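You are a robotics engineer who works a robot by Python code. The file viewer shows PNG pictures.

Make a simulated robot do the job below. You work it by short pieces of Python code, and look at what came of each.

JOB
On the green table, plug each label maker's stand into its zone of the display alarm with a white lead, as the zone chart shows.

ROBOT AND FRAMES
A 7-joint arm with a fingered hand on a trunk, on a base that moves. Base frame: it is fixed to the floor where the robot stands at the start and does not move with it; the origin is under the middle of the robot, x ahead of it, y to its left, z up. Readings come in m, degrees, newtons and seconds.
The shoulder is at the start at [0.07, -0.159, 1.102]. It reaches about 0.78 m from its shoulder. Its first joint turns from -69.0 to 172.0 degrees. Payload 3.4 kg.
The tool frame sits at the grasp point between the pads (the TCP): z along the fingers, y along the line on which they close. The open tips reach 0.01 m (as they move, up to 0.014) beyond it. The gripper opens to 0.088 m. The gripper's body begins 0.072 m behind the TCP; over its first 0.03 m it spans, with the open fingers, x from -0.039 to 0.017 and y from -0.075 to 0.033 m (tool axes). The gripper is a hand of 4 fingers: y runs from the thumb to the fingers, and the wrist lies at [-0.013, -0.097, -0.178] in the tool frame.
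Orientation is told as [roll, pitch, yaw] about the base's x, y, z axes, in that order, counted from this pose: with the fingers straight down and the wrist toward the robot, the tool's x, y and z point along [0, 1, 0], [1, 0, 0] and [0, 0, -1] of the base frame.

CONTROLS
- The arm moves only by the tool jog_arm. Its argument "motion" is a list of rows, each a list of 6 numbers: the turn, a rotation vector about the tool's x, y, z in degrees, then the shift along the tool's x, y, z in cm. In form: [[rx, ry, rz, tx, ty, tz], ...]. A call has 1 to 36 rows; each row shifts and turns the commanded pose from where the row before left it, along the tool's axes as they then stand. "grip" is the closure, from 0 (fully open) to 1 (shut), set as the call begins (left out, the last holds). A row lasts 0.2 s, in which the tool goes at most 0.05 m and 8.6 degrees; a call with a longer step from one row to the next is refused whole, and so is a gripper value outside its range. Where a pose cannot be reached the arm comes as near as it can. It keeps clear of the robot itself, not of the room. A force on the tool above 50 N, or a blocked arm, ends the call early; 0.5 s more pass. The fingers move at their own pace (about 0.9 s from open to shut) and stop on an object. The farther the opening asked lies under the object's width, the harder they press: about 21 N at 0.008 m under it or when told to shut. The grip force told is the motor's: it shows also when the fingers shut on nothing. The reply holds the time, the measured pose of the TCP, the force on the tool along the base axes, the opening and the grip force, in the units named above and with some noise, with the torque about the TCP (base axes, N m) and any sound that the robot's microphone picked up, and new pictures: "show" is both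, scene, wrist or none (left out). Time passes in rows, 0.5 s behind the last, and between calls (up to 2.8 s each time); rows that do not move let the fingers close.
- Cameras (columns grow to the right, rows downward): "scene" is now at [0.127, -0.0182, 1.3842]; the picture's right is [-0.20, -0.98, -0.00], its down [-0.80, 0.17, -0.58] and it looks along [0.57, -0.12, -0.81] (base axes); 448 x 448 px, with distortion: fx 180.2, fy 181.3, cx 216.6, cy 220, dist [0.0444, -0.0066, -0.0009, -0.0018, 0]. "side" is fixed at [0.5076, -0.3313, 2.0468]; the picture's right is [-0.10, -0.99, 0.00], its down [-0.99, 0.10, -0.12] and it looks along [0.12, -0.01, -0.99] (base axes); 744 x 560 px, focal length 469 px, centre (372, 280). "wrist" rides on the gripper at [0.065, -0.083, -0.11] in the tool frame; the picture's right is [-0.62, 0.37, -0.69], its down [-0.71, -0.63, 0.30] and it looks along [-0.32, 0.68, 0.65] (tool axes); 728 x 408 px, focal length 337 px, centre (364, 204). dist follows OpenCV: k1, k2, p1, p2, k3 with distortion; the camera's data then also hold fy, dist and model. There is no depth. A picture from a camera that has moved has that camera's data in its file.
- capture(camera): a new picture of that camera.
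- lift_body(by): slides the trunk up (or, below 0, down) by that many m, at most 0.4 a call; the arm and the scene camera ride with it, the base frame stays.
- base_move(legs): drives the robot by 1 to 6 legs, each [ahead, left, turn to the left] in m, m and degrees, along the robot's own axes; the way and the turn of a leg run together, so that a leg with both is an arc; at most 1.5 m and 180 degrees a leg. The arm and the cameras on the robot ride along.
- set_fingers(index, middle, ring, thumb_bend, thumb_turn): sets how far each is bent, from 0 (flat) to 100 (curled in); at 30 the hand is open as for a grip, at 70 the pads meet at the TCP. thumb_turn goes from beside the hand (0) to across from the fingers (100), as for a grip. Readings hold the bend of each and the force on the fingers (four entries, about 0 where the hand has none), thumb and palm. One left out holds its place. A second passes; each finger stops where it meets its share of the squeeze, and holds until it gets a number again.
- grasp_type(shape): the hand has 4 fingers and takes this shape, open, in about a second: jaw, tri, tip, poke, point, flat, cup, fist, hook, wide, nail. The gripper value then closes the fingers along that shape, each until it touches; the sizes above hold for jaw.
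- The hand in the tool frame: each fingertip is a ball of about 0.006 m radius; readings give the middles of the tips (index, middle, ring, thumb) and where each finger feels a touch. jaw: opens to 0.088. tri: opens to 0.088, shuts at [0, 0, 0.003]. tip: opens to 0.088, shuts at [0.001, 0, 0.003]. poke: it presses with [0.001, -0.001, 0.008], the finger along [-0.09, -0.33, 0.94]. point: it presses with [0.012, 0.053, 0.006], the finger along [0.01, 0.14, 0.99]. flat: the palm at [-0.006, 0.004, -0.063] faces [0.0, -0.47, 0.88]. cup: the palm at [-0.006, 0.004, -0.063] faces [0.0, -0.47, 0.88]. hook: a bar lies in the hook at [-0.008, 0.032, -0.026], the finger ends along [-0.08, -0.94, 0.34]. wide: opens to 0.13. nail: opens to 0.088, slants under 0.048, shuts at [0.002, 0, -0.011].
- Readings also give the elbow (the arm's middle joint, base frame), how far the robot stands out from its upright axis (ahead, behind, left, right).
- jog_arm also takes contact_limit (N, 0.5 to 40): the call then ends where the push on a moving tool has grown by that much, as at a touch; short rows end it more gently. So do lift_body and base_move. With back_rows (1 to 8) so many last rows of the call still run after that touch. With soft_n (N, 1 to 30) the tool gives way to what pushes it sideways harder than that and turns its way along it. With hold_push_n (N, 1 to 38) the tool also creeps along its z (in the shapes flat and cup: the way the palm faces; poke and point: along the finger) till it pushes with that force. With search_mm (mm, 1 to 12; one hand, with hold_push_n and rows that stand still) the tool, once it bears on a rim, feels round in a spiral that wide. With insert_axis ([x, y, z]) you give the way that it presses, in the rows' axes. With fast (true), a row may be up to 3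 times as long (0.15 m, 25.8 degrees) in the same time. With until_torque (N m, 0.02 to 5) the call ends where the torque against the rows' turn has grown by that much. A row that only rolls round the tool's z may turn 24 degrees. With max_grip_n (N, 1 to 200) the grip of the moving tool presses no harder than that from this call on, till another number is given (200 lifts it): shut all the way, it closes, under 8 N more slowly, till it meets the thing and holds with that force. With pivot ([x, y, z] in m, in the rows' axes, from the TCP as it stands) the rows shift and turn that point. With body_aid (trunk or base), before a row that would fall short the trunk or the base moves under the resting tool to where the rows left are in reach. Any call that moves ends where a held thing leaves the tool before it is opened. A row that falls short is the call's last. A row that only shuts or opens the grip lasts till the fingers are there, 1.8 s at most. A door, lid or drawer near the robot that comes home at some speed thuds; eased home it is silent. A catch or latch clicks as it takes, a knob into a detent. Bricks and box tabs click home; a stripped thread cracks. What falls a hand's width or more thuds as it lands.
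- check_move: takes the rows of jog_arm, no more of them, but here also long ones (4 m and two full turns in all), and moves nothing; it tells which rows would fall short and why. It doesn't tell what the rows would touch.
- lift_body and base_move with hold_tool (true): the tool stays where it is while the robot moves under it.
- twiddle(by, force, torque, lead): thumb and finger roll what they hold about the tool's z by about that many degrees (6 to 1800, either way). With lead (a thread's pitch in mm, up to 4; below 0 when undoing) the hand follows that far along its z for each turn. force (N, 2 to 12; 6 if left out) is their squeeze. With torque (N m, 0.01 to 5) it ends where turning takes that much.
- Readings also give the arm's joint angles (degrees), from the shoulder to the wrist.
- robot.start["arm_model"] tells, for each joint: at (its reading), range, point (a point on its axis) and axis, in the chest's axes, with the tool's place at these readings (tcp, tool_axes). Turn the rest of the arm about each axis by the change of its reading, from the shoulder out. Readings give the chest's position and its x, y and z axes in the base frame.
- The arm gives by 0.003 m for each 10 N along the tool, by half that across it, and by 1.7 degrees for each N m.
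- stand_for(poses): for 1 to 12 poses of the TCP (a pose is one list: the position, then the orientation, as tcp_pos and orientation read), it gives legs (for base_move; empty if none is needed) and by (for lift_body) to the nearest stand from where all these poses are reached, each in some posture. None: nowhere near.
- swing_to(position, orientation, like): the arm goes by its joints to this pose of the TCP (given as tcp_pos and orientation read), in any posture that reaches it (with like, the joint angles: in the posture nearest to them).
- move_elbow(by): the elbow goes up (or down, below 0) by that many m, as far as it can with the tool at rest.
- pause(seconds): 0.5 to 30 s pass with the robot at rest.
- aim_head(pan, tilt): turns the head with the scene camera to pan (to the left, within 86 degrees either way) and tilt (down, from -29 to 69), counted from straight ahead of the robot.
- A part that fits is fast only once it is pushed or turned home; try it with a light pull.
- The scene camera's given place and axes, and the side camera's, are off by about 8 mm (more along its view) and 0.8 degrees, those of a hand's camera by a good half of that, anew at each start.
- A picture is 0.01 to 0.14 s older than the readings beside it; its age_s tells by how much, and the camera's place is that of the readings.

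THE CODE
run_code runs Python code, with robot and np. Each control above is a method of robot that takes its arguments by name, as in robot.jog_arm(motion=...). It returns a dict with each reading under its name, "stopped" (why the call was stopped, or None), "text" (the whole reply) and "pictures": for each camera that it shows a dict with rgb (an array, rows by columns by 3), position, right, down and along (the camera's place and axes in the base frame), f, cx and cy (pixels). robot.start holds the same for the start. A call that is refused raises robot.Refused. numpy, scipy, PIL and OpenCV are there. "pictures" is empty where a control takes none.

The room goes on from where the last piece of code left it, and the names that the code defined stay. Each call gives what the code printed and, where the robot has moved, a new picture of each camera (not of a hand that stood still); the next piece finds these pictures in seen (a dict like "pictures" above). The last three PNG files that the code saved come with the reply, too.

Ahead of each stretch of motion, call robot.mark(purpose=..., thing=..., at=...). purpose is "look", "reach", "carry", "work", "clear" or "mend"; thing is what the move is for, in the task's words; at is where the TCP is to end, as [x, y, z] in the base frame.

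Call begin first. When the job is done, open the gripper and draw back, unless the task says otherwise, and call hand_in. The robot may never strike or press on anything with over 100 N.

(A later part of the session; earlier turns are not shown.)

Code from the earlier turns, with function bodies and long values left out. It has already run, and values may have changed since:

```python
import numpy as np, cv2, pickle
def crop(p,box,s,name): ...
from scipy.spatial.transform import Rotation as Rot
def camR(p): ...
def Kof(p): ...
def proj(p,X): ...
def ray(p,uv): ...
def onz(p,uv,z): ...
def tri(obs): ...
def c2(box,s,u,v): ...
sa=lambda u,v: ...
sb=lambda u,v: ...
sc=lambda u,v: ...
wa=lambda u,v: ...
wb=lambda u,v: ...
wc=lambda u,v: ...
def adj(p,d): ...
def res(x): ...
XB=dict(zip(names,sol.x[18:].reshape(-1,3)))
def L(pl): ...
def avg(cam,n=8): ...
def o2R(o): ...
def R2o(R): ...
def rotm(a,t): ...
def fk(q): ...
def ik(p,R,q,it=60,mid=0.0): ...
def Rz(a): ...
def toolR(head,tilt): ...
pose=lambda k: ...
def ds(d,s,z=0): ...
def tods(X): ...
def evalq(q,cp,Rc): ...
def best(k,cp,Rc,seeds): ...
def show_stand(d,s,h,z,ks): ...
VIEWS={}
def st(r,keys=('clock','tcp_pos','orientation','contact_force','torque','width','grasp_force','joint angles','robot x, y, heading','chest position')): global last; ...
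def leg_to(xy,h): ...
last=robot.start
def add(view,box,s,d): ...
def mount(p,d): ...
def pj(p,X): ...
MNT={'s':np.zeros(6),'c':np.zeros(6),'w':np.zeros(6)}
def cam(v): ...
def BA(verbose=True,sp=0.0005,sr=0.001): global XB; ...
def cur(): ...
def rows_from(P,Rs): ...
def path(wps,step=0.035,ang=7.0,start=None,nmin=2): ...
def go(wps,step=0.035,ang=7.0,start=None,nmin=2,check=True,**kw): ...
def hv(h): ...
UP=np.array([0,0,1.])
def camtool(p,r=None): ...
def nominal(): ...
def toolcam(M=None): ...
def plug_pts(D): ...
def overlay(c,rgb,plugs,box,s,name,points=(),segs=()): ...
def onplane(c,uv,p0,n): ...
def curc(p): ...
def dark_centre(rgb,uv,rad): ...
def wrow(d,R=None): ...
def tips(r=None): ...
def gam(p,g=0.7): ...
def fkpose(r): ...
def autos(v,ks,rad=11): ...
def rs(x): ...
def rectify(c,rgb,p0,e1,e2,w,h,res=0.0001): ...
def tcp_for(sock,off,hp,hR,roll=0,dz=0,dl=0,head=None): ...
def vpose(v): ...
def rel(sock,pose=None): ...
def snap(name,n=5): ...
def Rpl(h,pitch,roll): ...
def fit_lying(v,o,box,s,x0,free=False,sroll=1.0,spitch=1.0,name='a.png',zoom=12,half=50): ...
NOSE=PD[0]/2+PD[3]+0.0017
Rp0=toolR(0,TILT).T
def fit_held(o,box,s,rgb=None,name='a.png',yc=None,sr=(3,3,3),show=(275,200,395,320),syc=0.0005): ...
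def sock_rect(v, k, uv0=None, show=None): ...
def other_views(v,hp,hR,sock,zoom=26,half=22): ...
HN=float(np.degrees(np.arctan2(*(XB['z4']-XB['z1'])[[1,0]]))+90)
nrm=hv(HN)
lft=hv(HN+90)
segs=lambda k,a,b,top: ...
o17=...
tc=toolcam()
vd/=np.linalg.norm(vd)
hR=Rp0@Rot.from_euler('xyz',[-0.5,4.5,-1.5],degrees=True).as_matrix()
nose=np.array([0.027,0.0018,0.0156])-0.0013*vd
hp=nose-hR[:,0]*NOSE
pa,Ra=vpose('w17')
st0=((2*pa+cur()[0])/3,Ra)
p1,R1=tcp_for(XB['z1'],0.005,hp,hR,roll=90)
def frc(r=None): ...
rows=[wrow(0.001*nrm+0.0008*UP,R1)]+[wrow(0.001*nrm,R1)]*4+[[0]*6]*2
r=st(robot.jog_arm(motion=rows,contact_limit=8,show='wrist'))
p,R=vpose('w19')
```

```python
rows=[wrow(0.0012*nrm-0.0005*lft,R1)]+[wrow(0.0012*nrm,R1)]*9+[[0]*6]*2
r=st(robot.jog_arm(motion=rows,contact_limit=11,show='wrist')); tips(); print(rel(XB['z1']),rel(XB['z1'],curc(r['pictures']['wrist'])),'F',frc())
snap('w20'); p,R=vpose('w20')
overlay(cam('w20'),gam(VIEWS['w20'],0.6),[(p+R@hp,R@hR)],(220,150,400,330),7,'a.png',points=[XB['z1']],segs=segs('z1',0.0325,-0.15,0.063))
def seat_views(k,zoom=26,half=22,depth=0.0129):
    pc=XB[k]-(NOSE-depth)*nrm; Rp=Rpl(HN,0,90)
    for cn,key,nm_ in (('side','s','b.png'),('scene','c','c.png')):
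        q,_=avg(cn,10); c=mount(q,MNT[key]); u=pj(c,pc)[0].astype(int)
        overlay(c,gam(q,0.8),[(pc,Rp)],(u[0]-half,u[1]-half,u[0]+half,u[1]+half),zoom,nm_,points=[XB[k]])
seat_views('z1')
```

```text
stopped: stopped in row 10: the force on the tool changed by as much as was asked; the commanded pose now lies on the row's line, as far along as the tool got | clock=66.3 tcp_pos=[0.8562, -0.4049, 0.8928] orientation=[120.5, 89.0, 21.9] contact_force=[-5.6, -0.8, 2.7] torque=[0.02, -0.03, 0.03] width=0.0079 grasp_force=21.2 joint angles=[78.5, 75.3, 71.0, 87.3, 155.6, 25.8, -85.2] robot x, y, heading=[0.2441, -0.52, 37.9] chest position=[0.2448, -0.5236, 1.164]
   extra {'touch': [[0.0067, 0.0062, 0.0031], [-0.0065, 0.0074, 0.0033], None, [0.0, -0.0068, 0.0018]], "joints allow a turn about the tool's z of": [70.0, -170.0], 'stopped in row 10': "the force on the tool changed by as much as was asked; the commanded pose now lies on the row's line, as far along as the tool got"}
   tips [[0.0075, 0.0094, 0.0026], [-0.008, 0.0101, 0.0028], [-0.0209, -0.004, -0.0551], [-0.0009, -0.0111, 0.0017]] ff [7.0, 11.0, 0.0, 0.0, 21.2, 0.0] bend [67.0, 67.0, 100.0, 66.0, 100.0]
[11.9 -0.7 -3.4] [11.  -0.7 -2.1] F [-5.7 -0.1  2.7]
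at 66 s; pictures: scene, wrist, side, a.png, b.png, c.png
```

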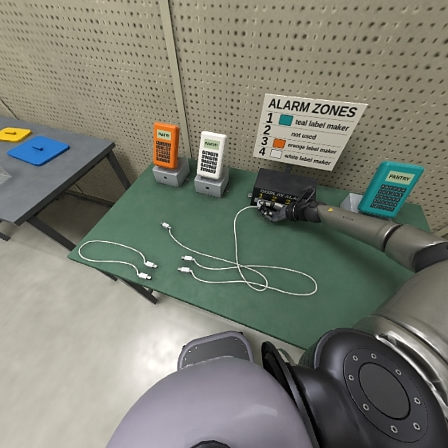

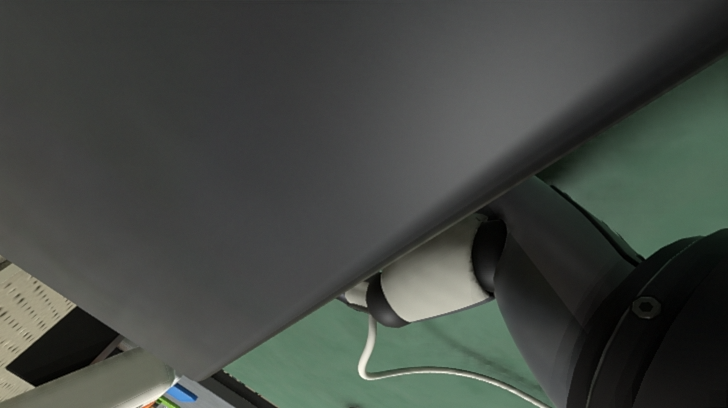

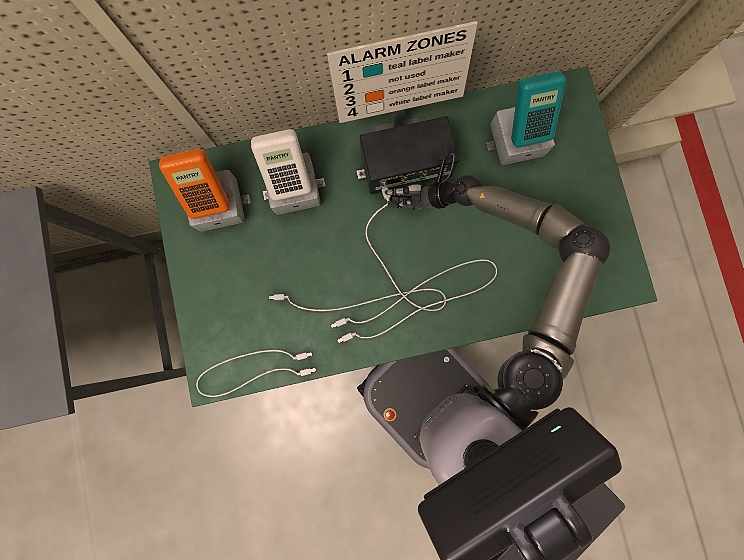

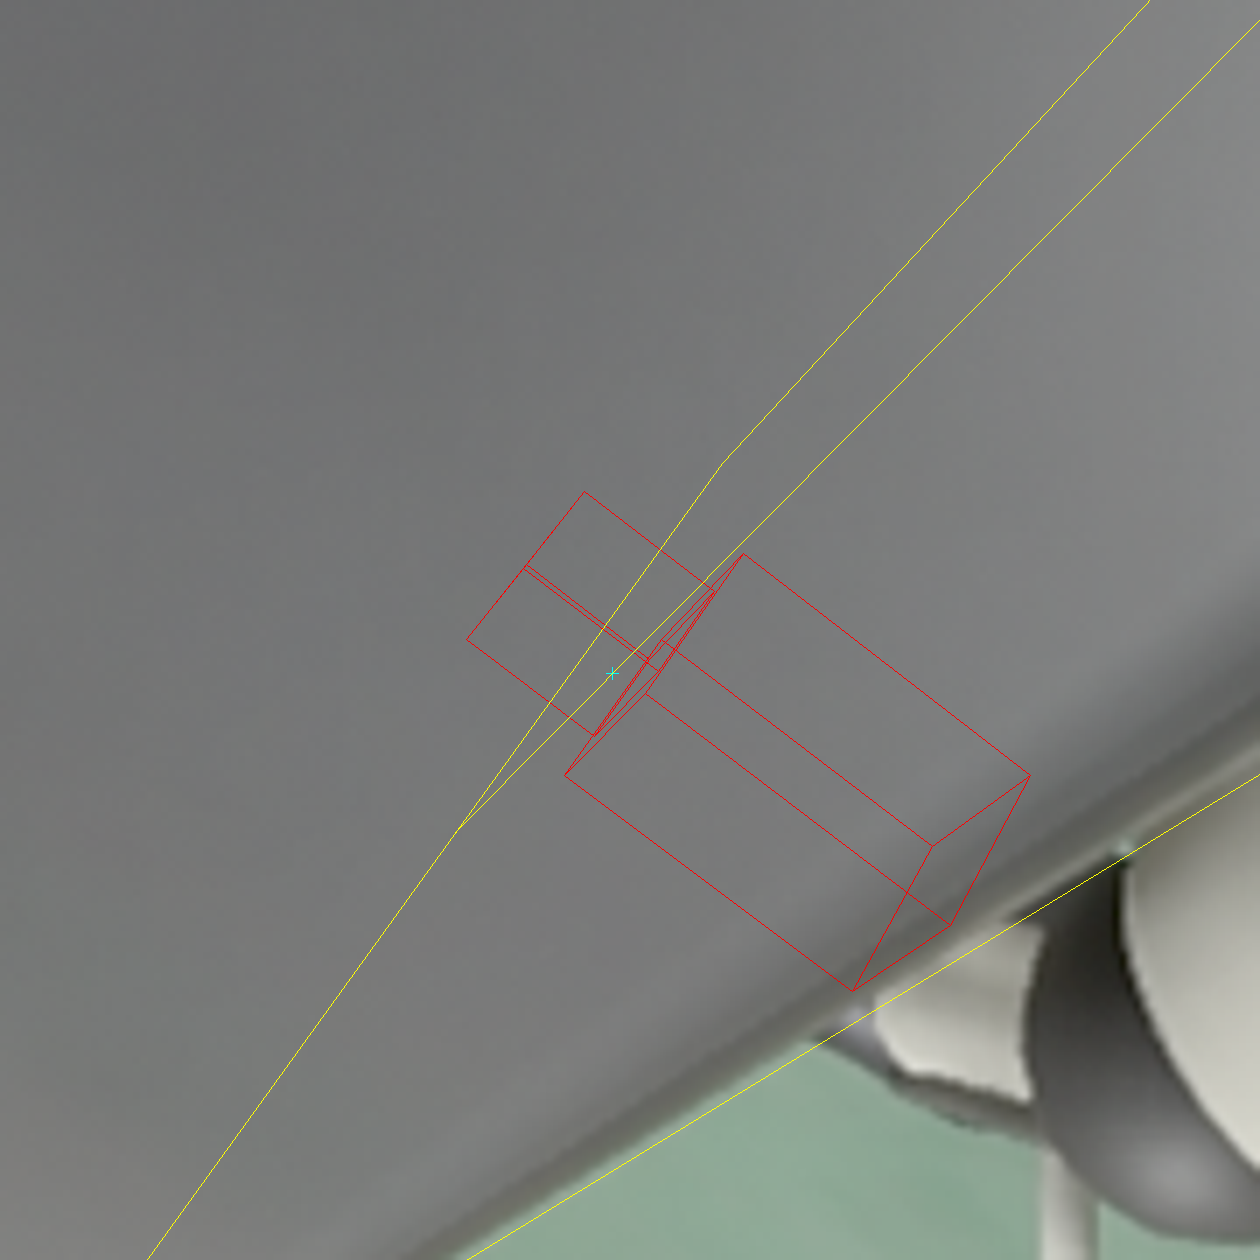

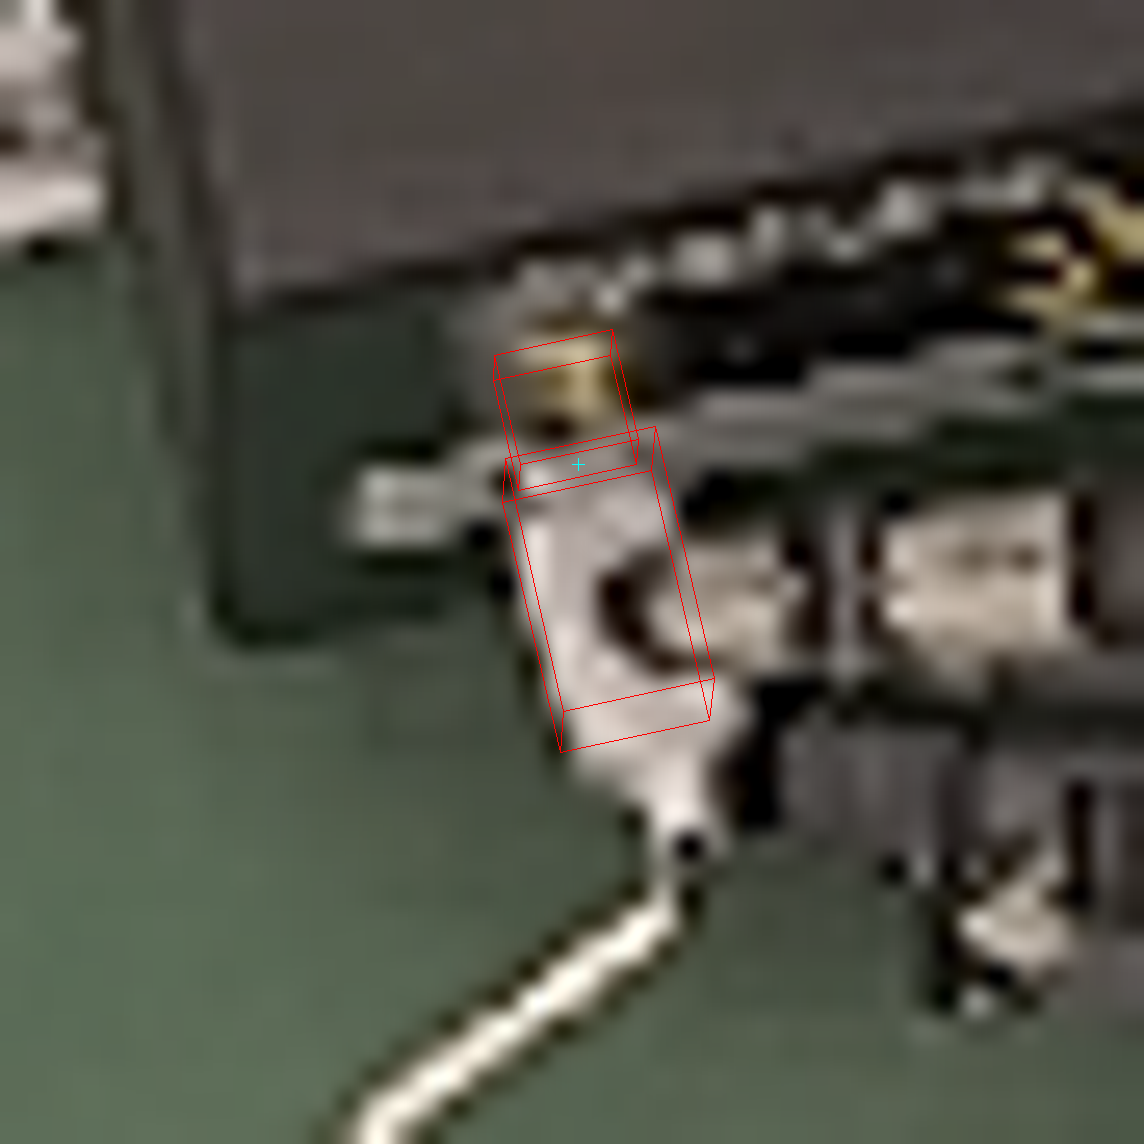

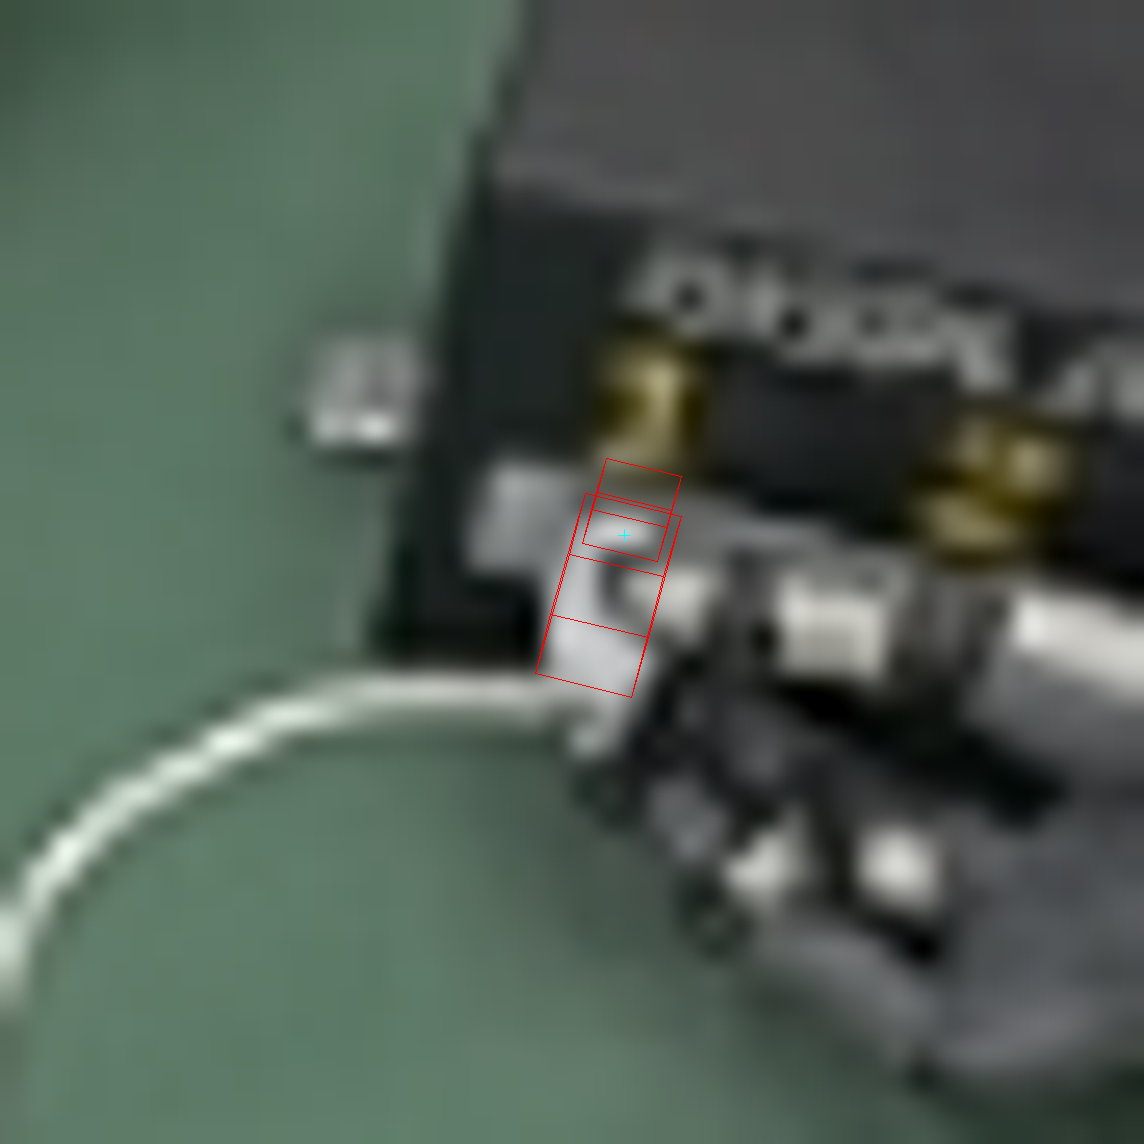

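```python
rows=[wrow(0.00125*UP,R1)]*2+[wrow(0.0012*nrm+0.0002*UP,R1)]*10+[[0]*6]*2
r=st(robot.jog_arm(motion=rows,contact_limit=14,show='wrist')); tips(); print(rel(XB['z1']),rel(XB['z1'],curc(r['pictures']['wrist'])),'F',frc())
seat_views('z1')
```

```text
stopped: stopped in row 11: the force on the tool changed by as much as was asked; the commanded pose now lies on the row's line, as far along as the tool got | clock=69.1 tcp_pos=[0.8564, -0.4059, 0.894] orientation=[121.6, 89.6, 23.1] contact_force=[-5.9, -0.6, 0.8] torque=[-0.02, 0.02, 0.06] width=0.0076 grasp_force=21.5 joint angles=[78.9, 75.1, 70.9, 86.9, 155.1, 26.7, -84.5] robot x, y, heading=[0.2442, -0.52, 37.9] chest position=[0.2453, -0.5234, 1.1639]
   extra {'touch': [[0.0082, 0.0058, 0.0033], [-0.0058, 0.0069, 0.0035], None, [-0.001, -0.0072, 0.0021]], "joints allow a turn about the tool's z of": [70.0, -170.0], 'stopped in row 11': "the force on the tool changed by as much as was asked; the commanded pose now lies on the row's line, as far along as the tool got"}
   tips [[0.0076, 0.01, 0.0031], [-0.0063, 0.0098, 0.0027], [-0.0209, -0.004, -0.0551], [-0.0009, -0.0111, 0.0017]] ff [9.3, 10.9, 0.1, 0.1, 21.2, 0.1] bend [67.0, 67.0, 100.0, 66.0, 100.0]
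[11.9 -1.6 -2.5] [11.8  0.5 -1.9] F [-5.9  0.1  0.8]
at 69 s; pictures: scene, wrist, side, b.png, c.png
```

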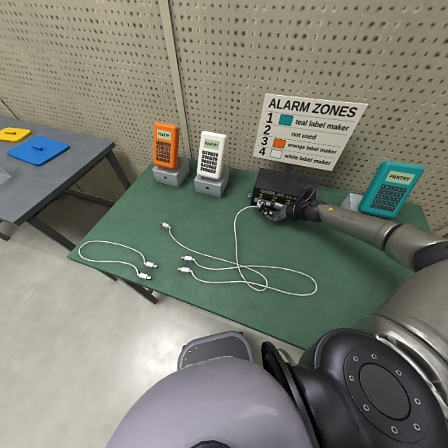

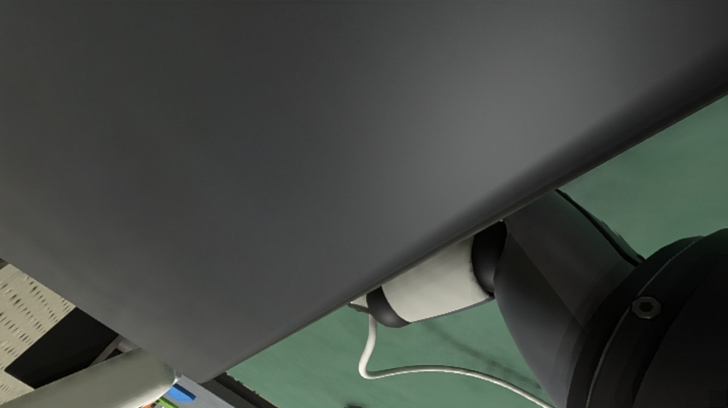

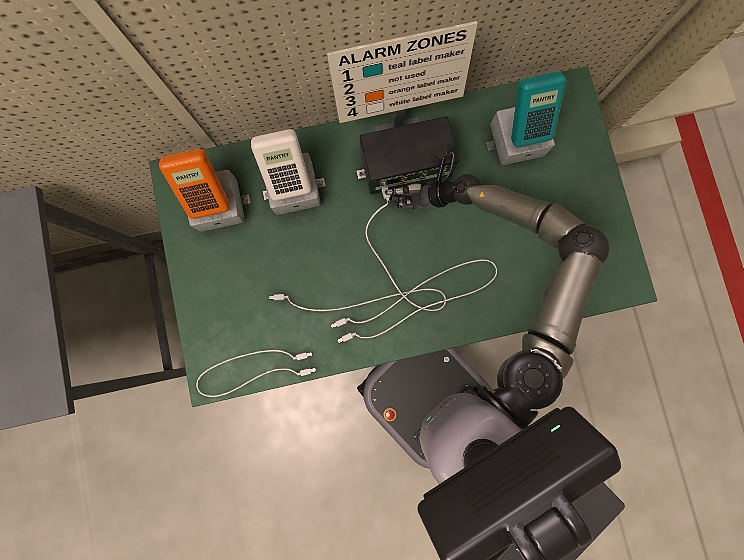

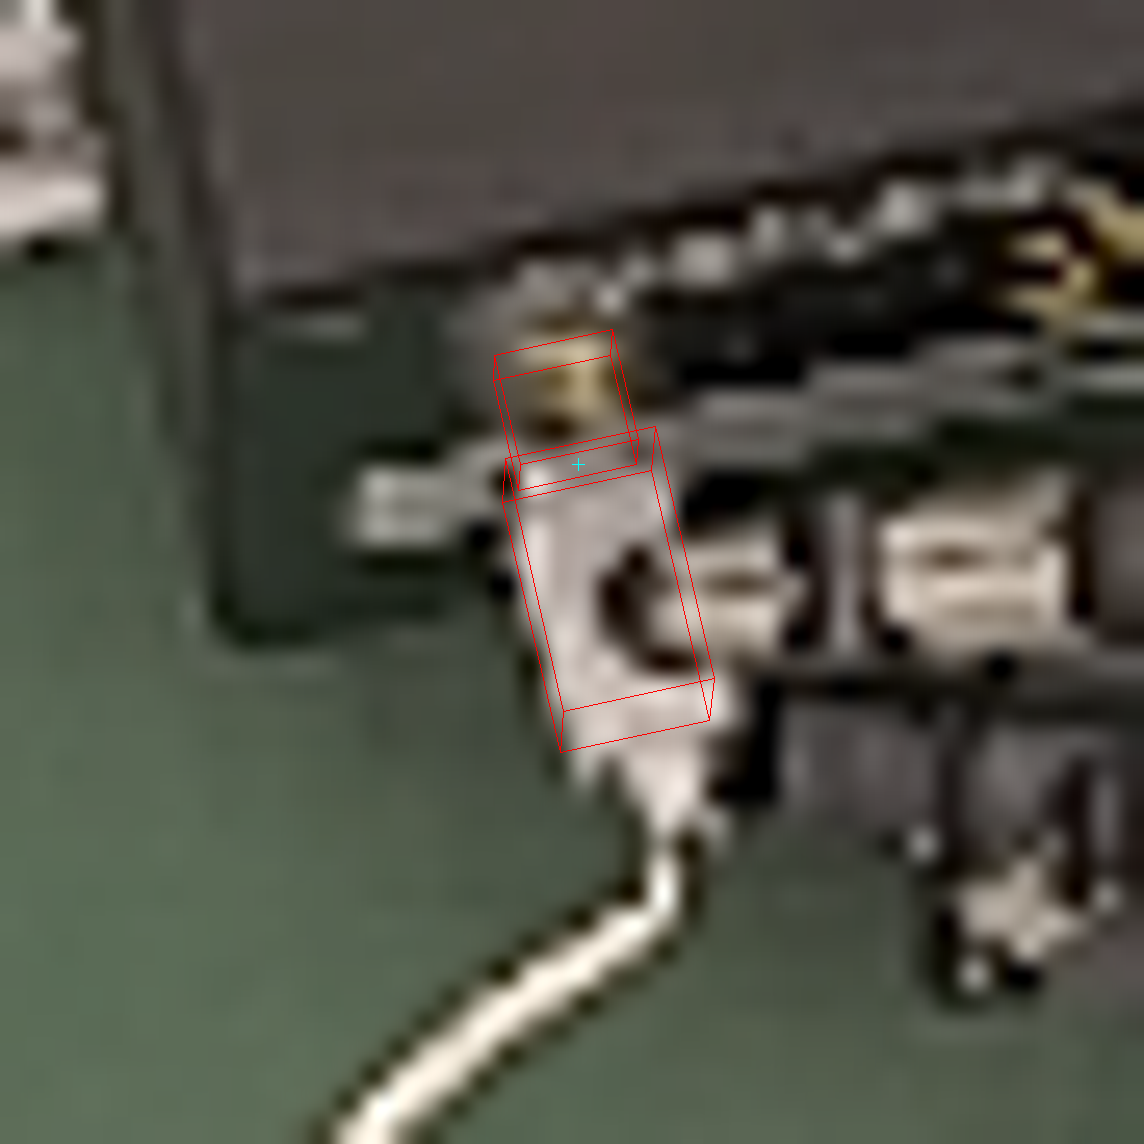

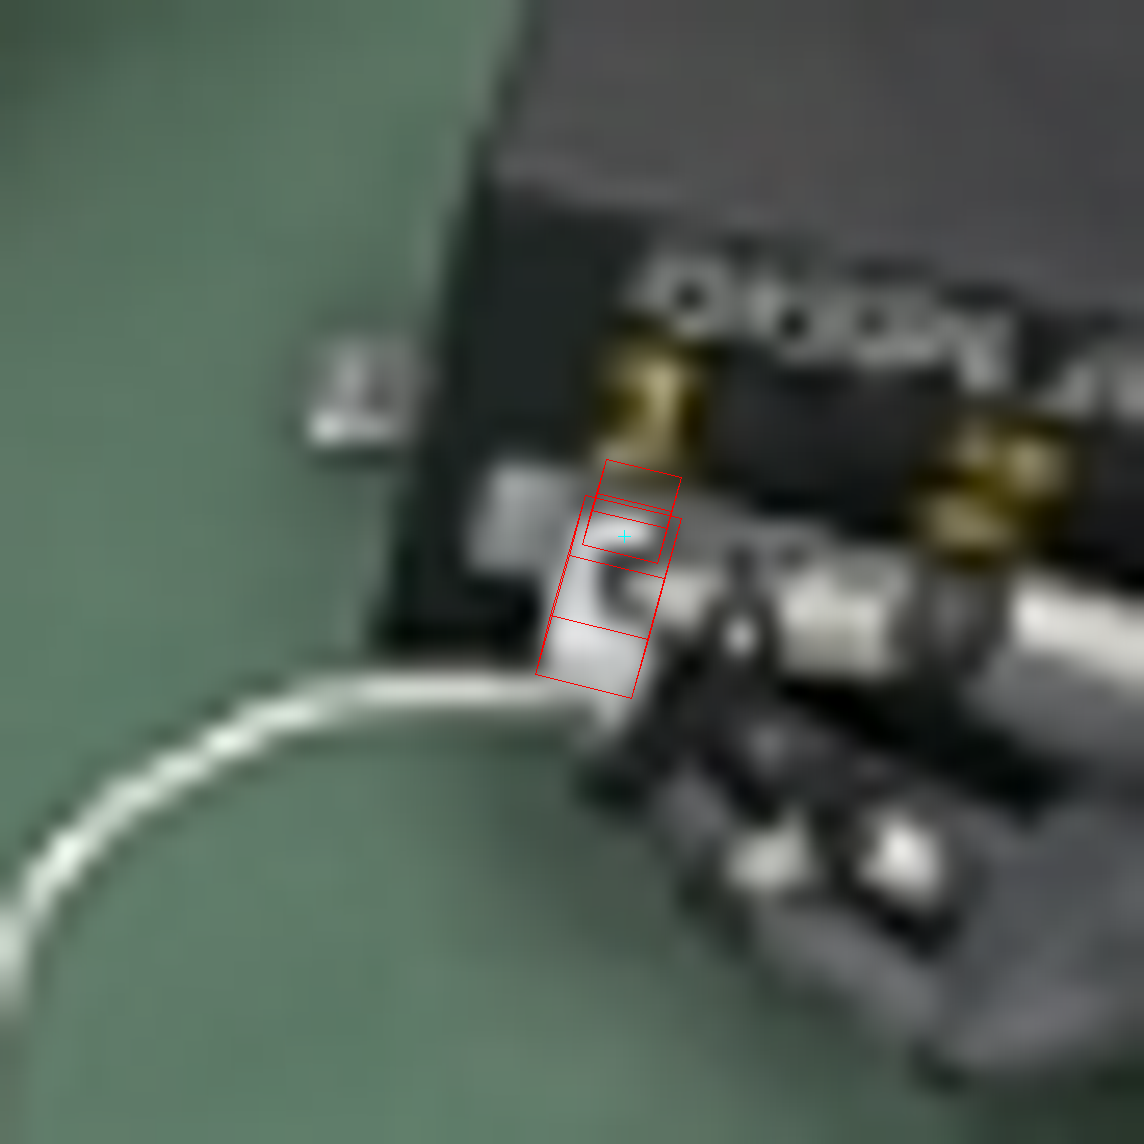

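```python
Sa,_=avg('side',10)
rows=[wrow(-0.0012*nrm,R1)]*5+[[0]*6]*3
r=st(robot.jog_arm(motion=rows,show='wrist')); tips(); print(rel(XB['z1']),rel(XB['z1'],curc(r['pictures']['wrist'])),'F',frc())
seat_views('z1')
snap('w21'); pc=XB['z1']-(NOSE-0.0129)*nrm
overlay(cam('w21'),gam(VIEWS['w21'],0.6),[(pc,Rpl(HN,0,90))],(220,150,400,330),7,'a.png',points=[XB['z1']],segs=segs('z1',0.0325,-0.15,0.063))
```

```text
stopped: None | clock=70.9 tcp_pos=[0.8556, -0.4057, 0.8947] orientation=[126.4, 89.2, 27.5] contact_force=[3.0, 0.1, -1.6] torque=[0.01, 0.02, -0.02] width=0.0074 grasp_force=21.2 joint angles=[79.3, 76.0, 70.6, 88.7, 154.4, 25.1, -83.8] robot x, y, heading=[0.244, -0.52, 37.9] chest position=[0.2482, -0.5212, 1.1639]
   extra {'mean force': [2.08, -0.48, -1.86], 'touch': [[0.0078, 0.0073, 0.0028], [-0.0051, 0.0063, 0.0022], None, [0.0, -0.0062, 0.002]], "joints allow a turn about the tool's z of": [80.0, -180.0]}
   tips [[0.0076, 0.01, 0.0031], [-0.0063, 0.0098, 0.0027], [-0.0209, -0.004, -0.0551], [0.0, -0.01, 0.0025]] ff [10.3, 10.4, 0.0, 0.1, 19.3, 0.0] bend [66.0, 66.0, 100.0, 66.0, 100.0]
[11.2 -1.5 -1.6] [10.   0.7 -0.4] F [ 2.  -0.7 -1.9]
at 71 s; pictures: scene, wrist, side, b.png, c.png, a.png
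```

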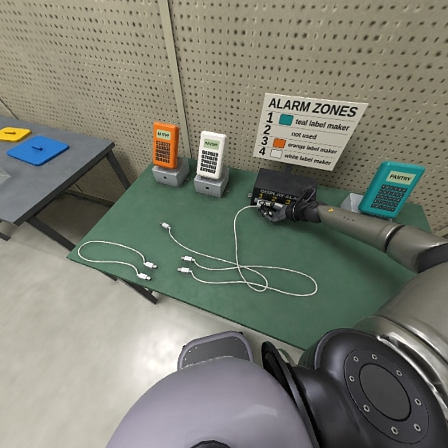

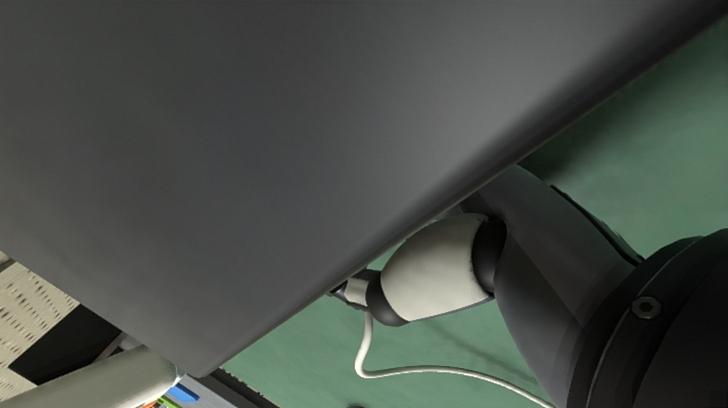

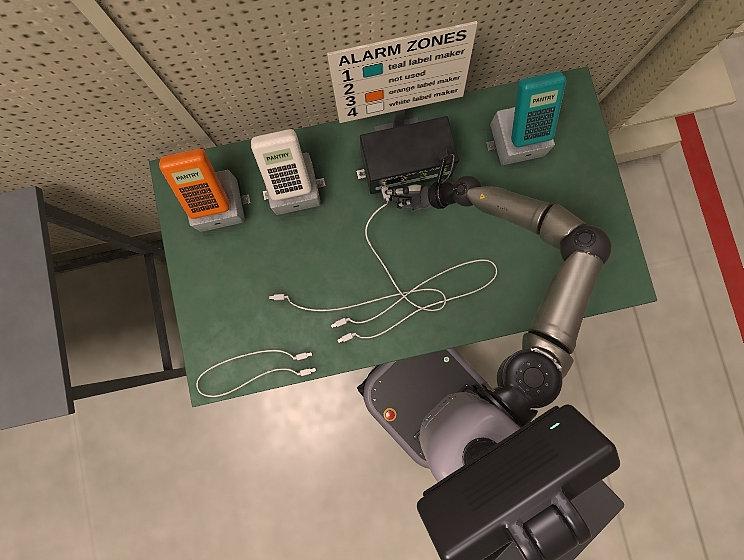

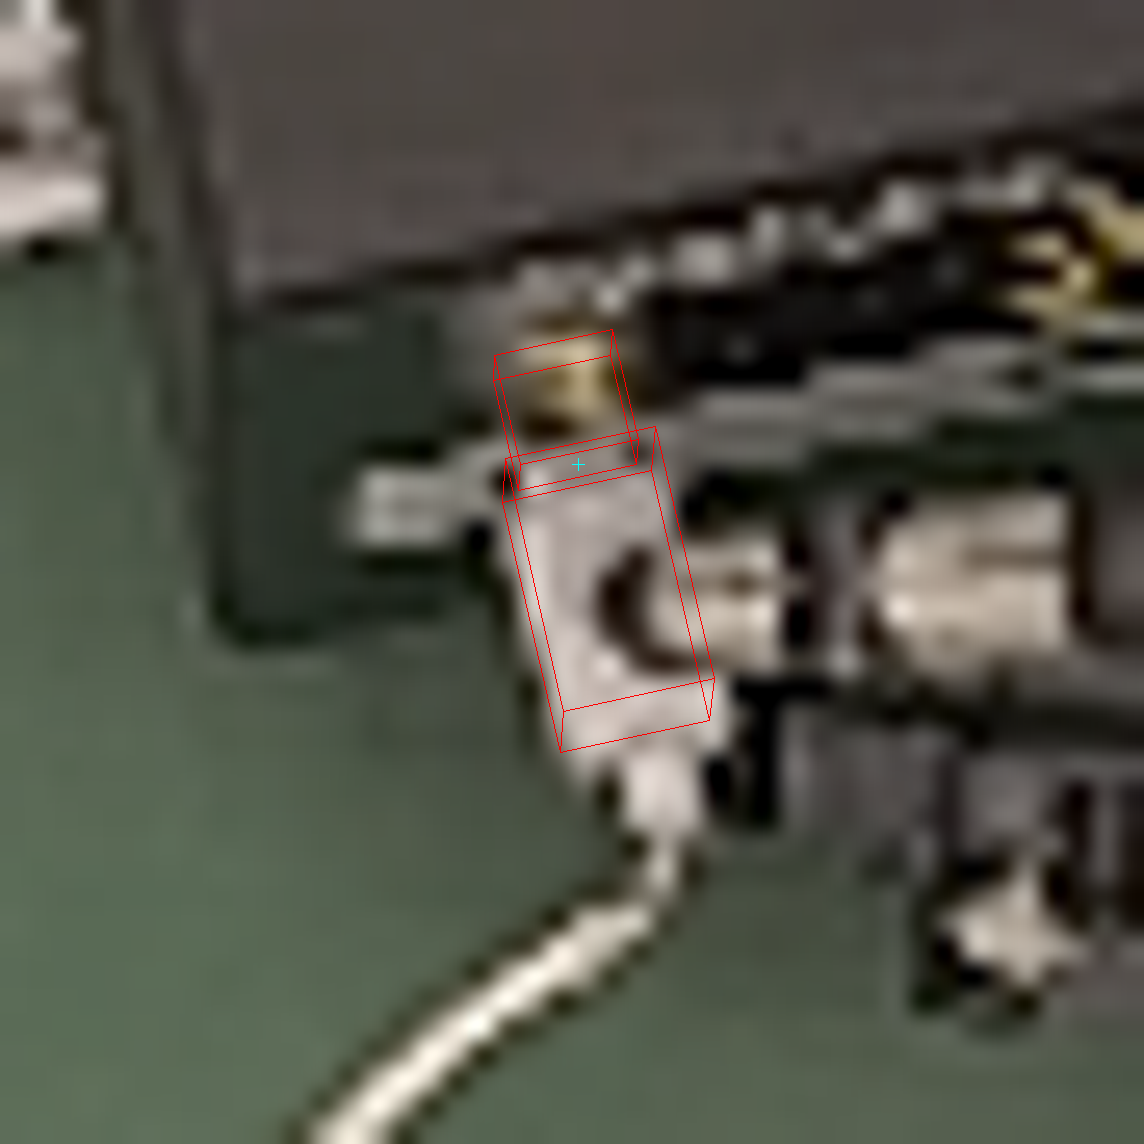

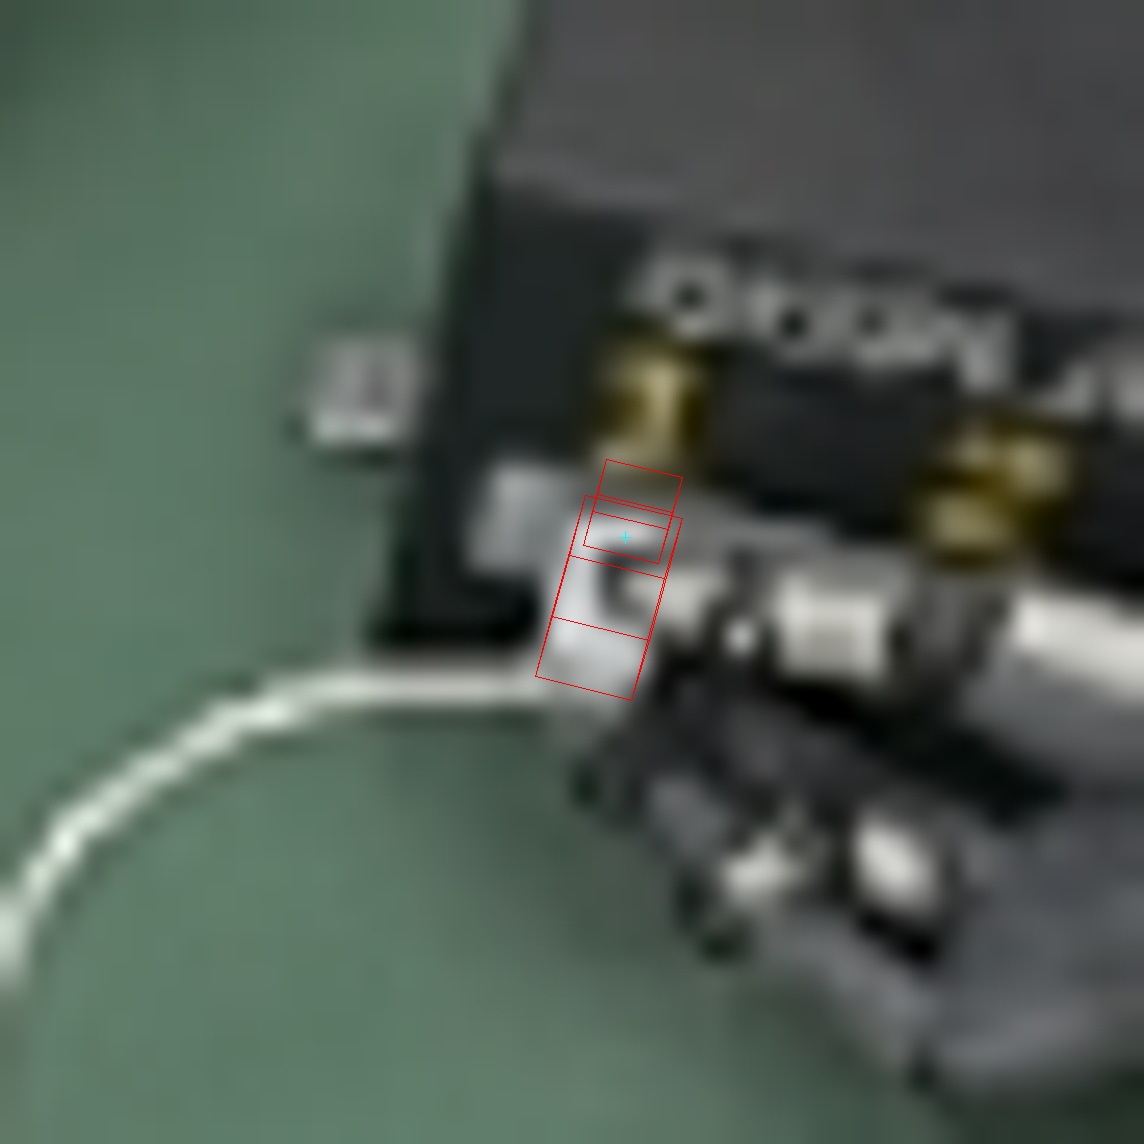

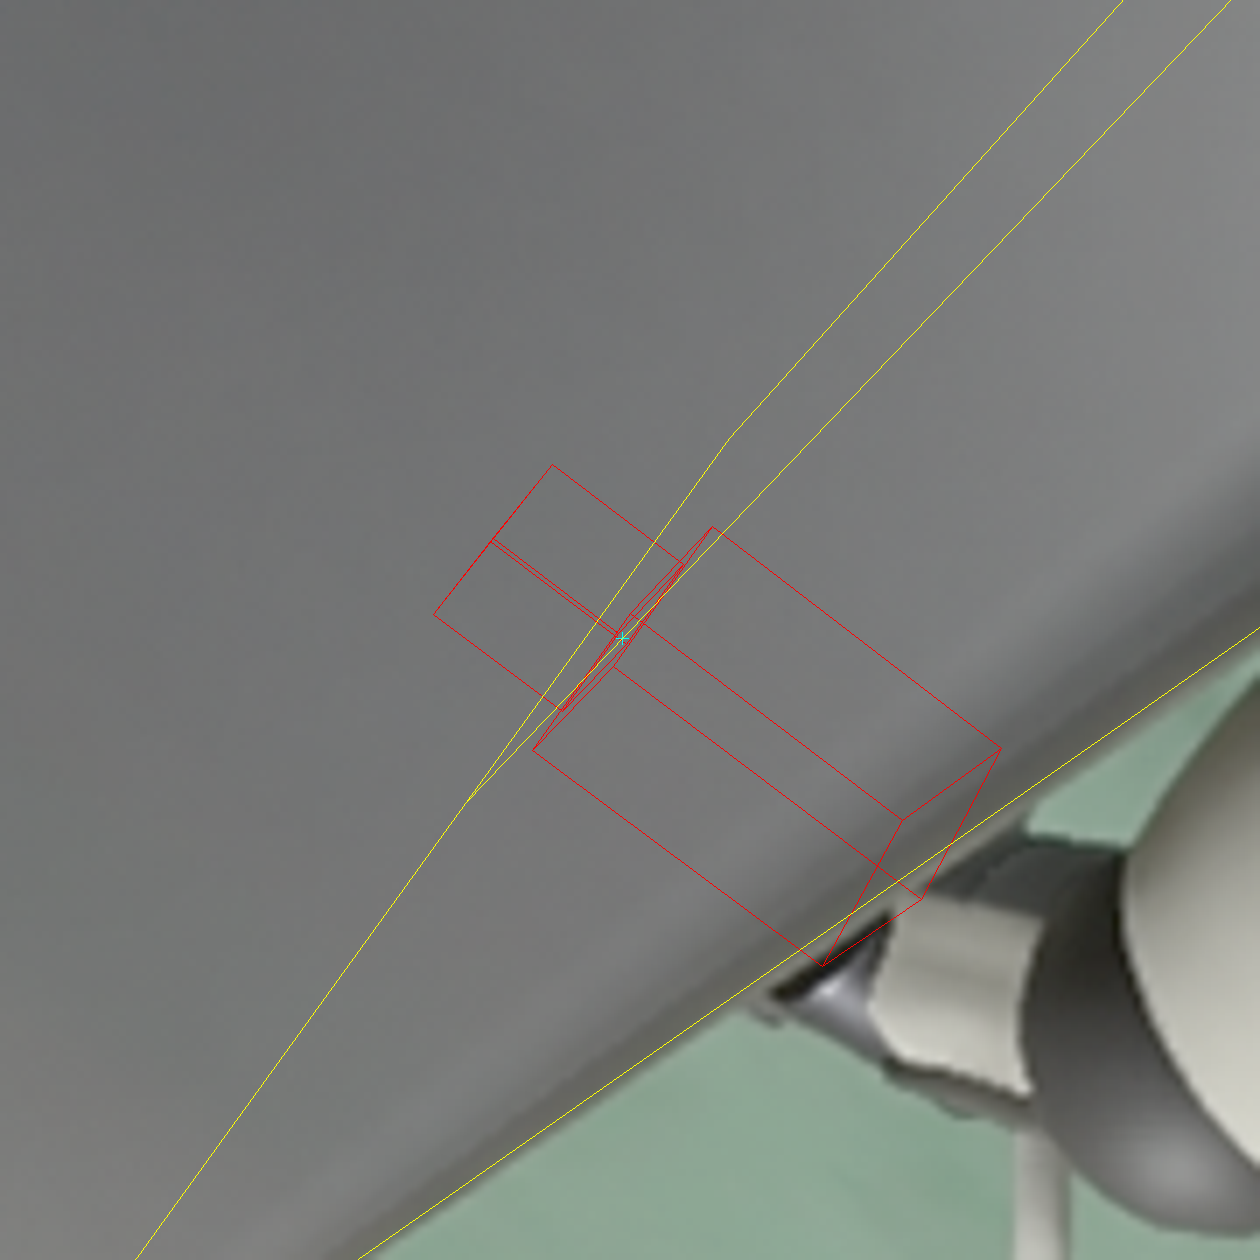

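```python
rows=[wrow(-0.001*nrm-0.0003*UP,R1)]*4+[[0]*6]*3
r=st(robot.jog_arm(motion=rows,show='wrist')); tips(); print(rel(XB['z1']),rel(XB['z1'],curc(r['pictures']['wrist'])),'F',frc())
seat_views('z1')
```

```text
stopped: None | clock=72.3 tcp_pos=[0.8496, -0.4051, 0.8945] orientation=[129.6, 89.2, 30.5] contact_force=[3.7, -0.2, 0.6] torque=[0.0, 0.02, -0.01] width=0.0073 grasp_force=20.8 joint angles=[79.2, 76.5, 70.5, 90.0, 154.2, 24.2, -83.8] robot x, y, heading=[0.244, -0.52, 37.9] chest position=[0.2479, -0.5213, 1.1639]
   extra {'mean force': [2.77, 0.45, 0.48], 'touch': [[0.0085, 0.0064, 0.0032], [-0.005, 0.007, 0.0043], None, [0.001, -0.0077, 0.0018]], "joints allow a turn about the tool's z of": [80.0, -180.0]}
   tips [[0.0091, 0.0097, 0.0031], [-0.0043, 0.0107, 0.0032], [-0.0209, -0.004, -0.0551], [0.0003, -0.0113, 0.0025]] ff [9.2, 11.0, 0.0, 0.0, 20.3, 0.1] bend [66.0, 66.0, 100.0, 66.0, 100.0]
[ 5.3 -0.3 -1.8] [ 5.5  0.3 -1.3] F [2.8 0.1 0.5]
at 72 s; pictures: scene, wrist, side, b.png, c.png
```

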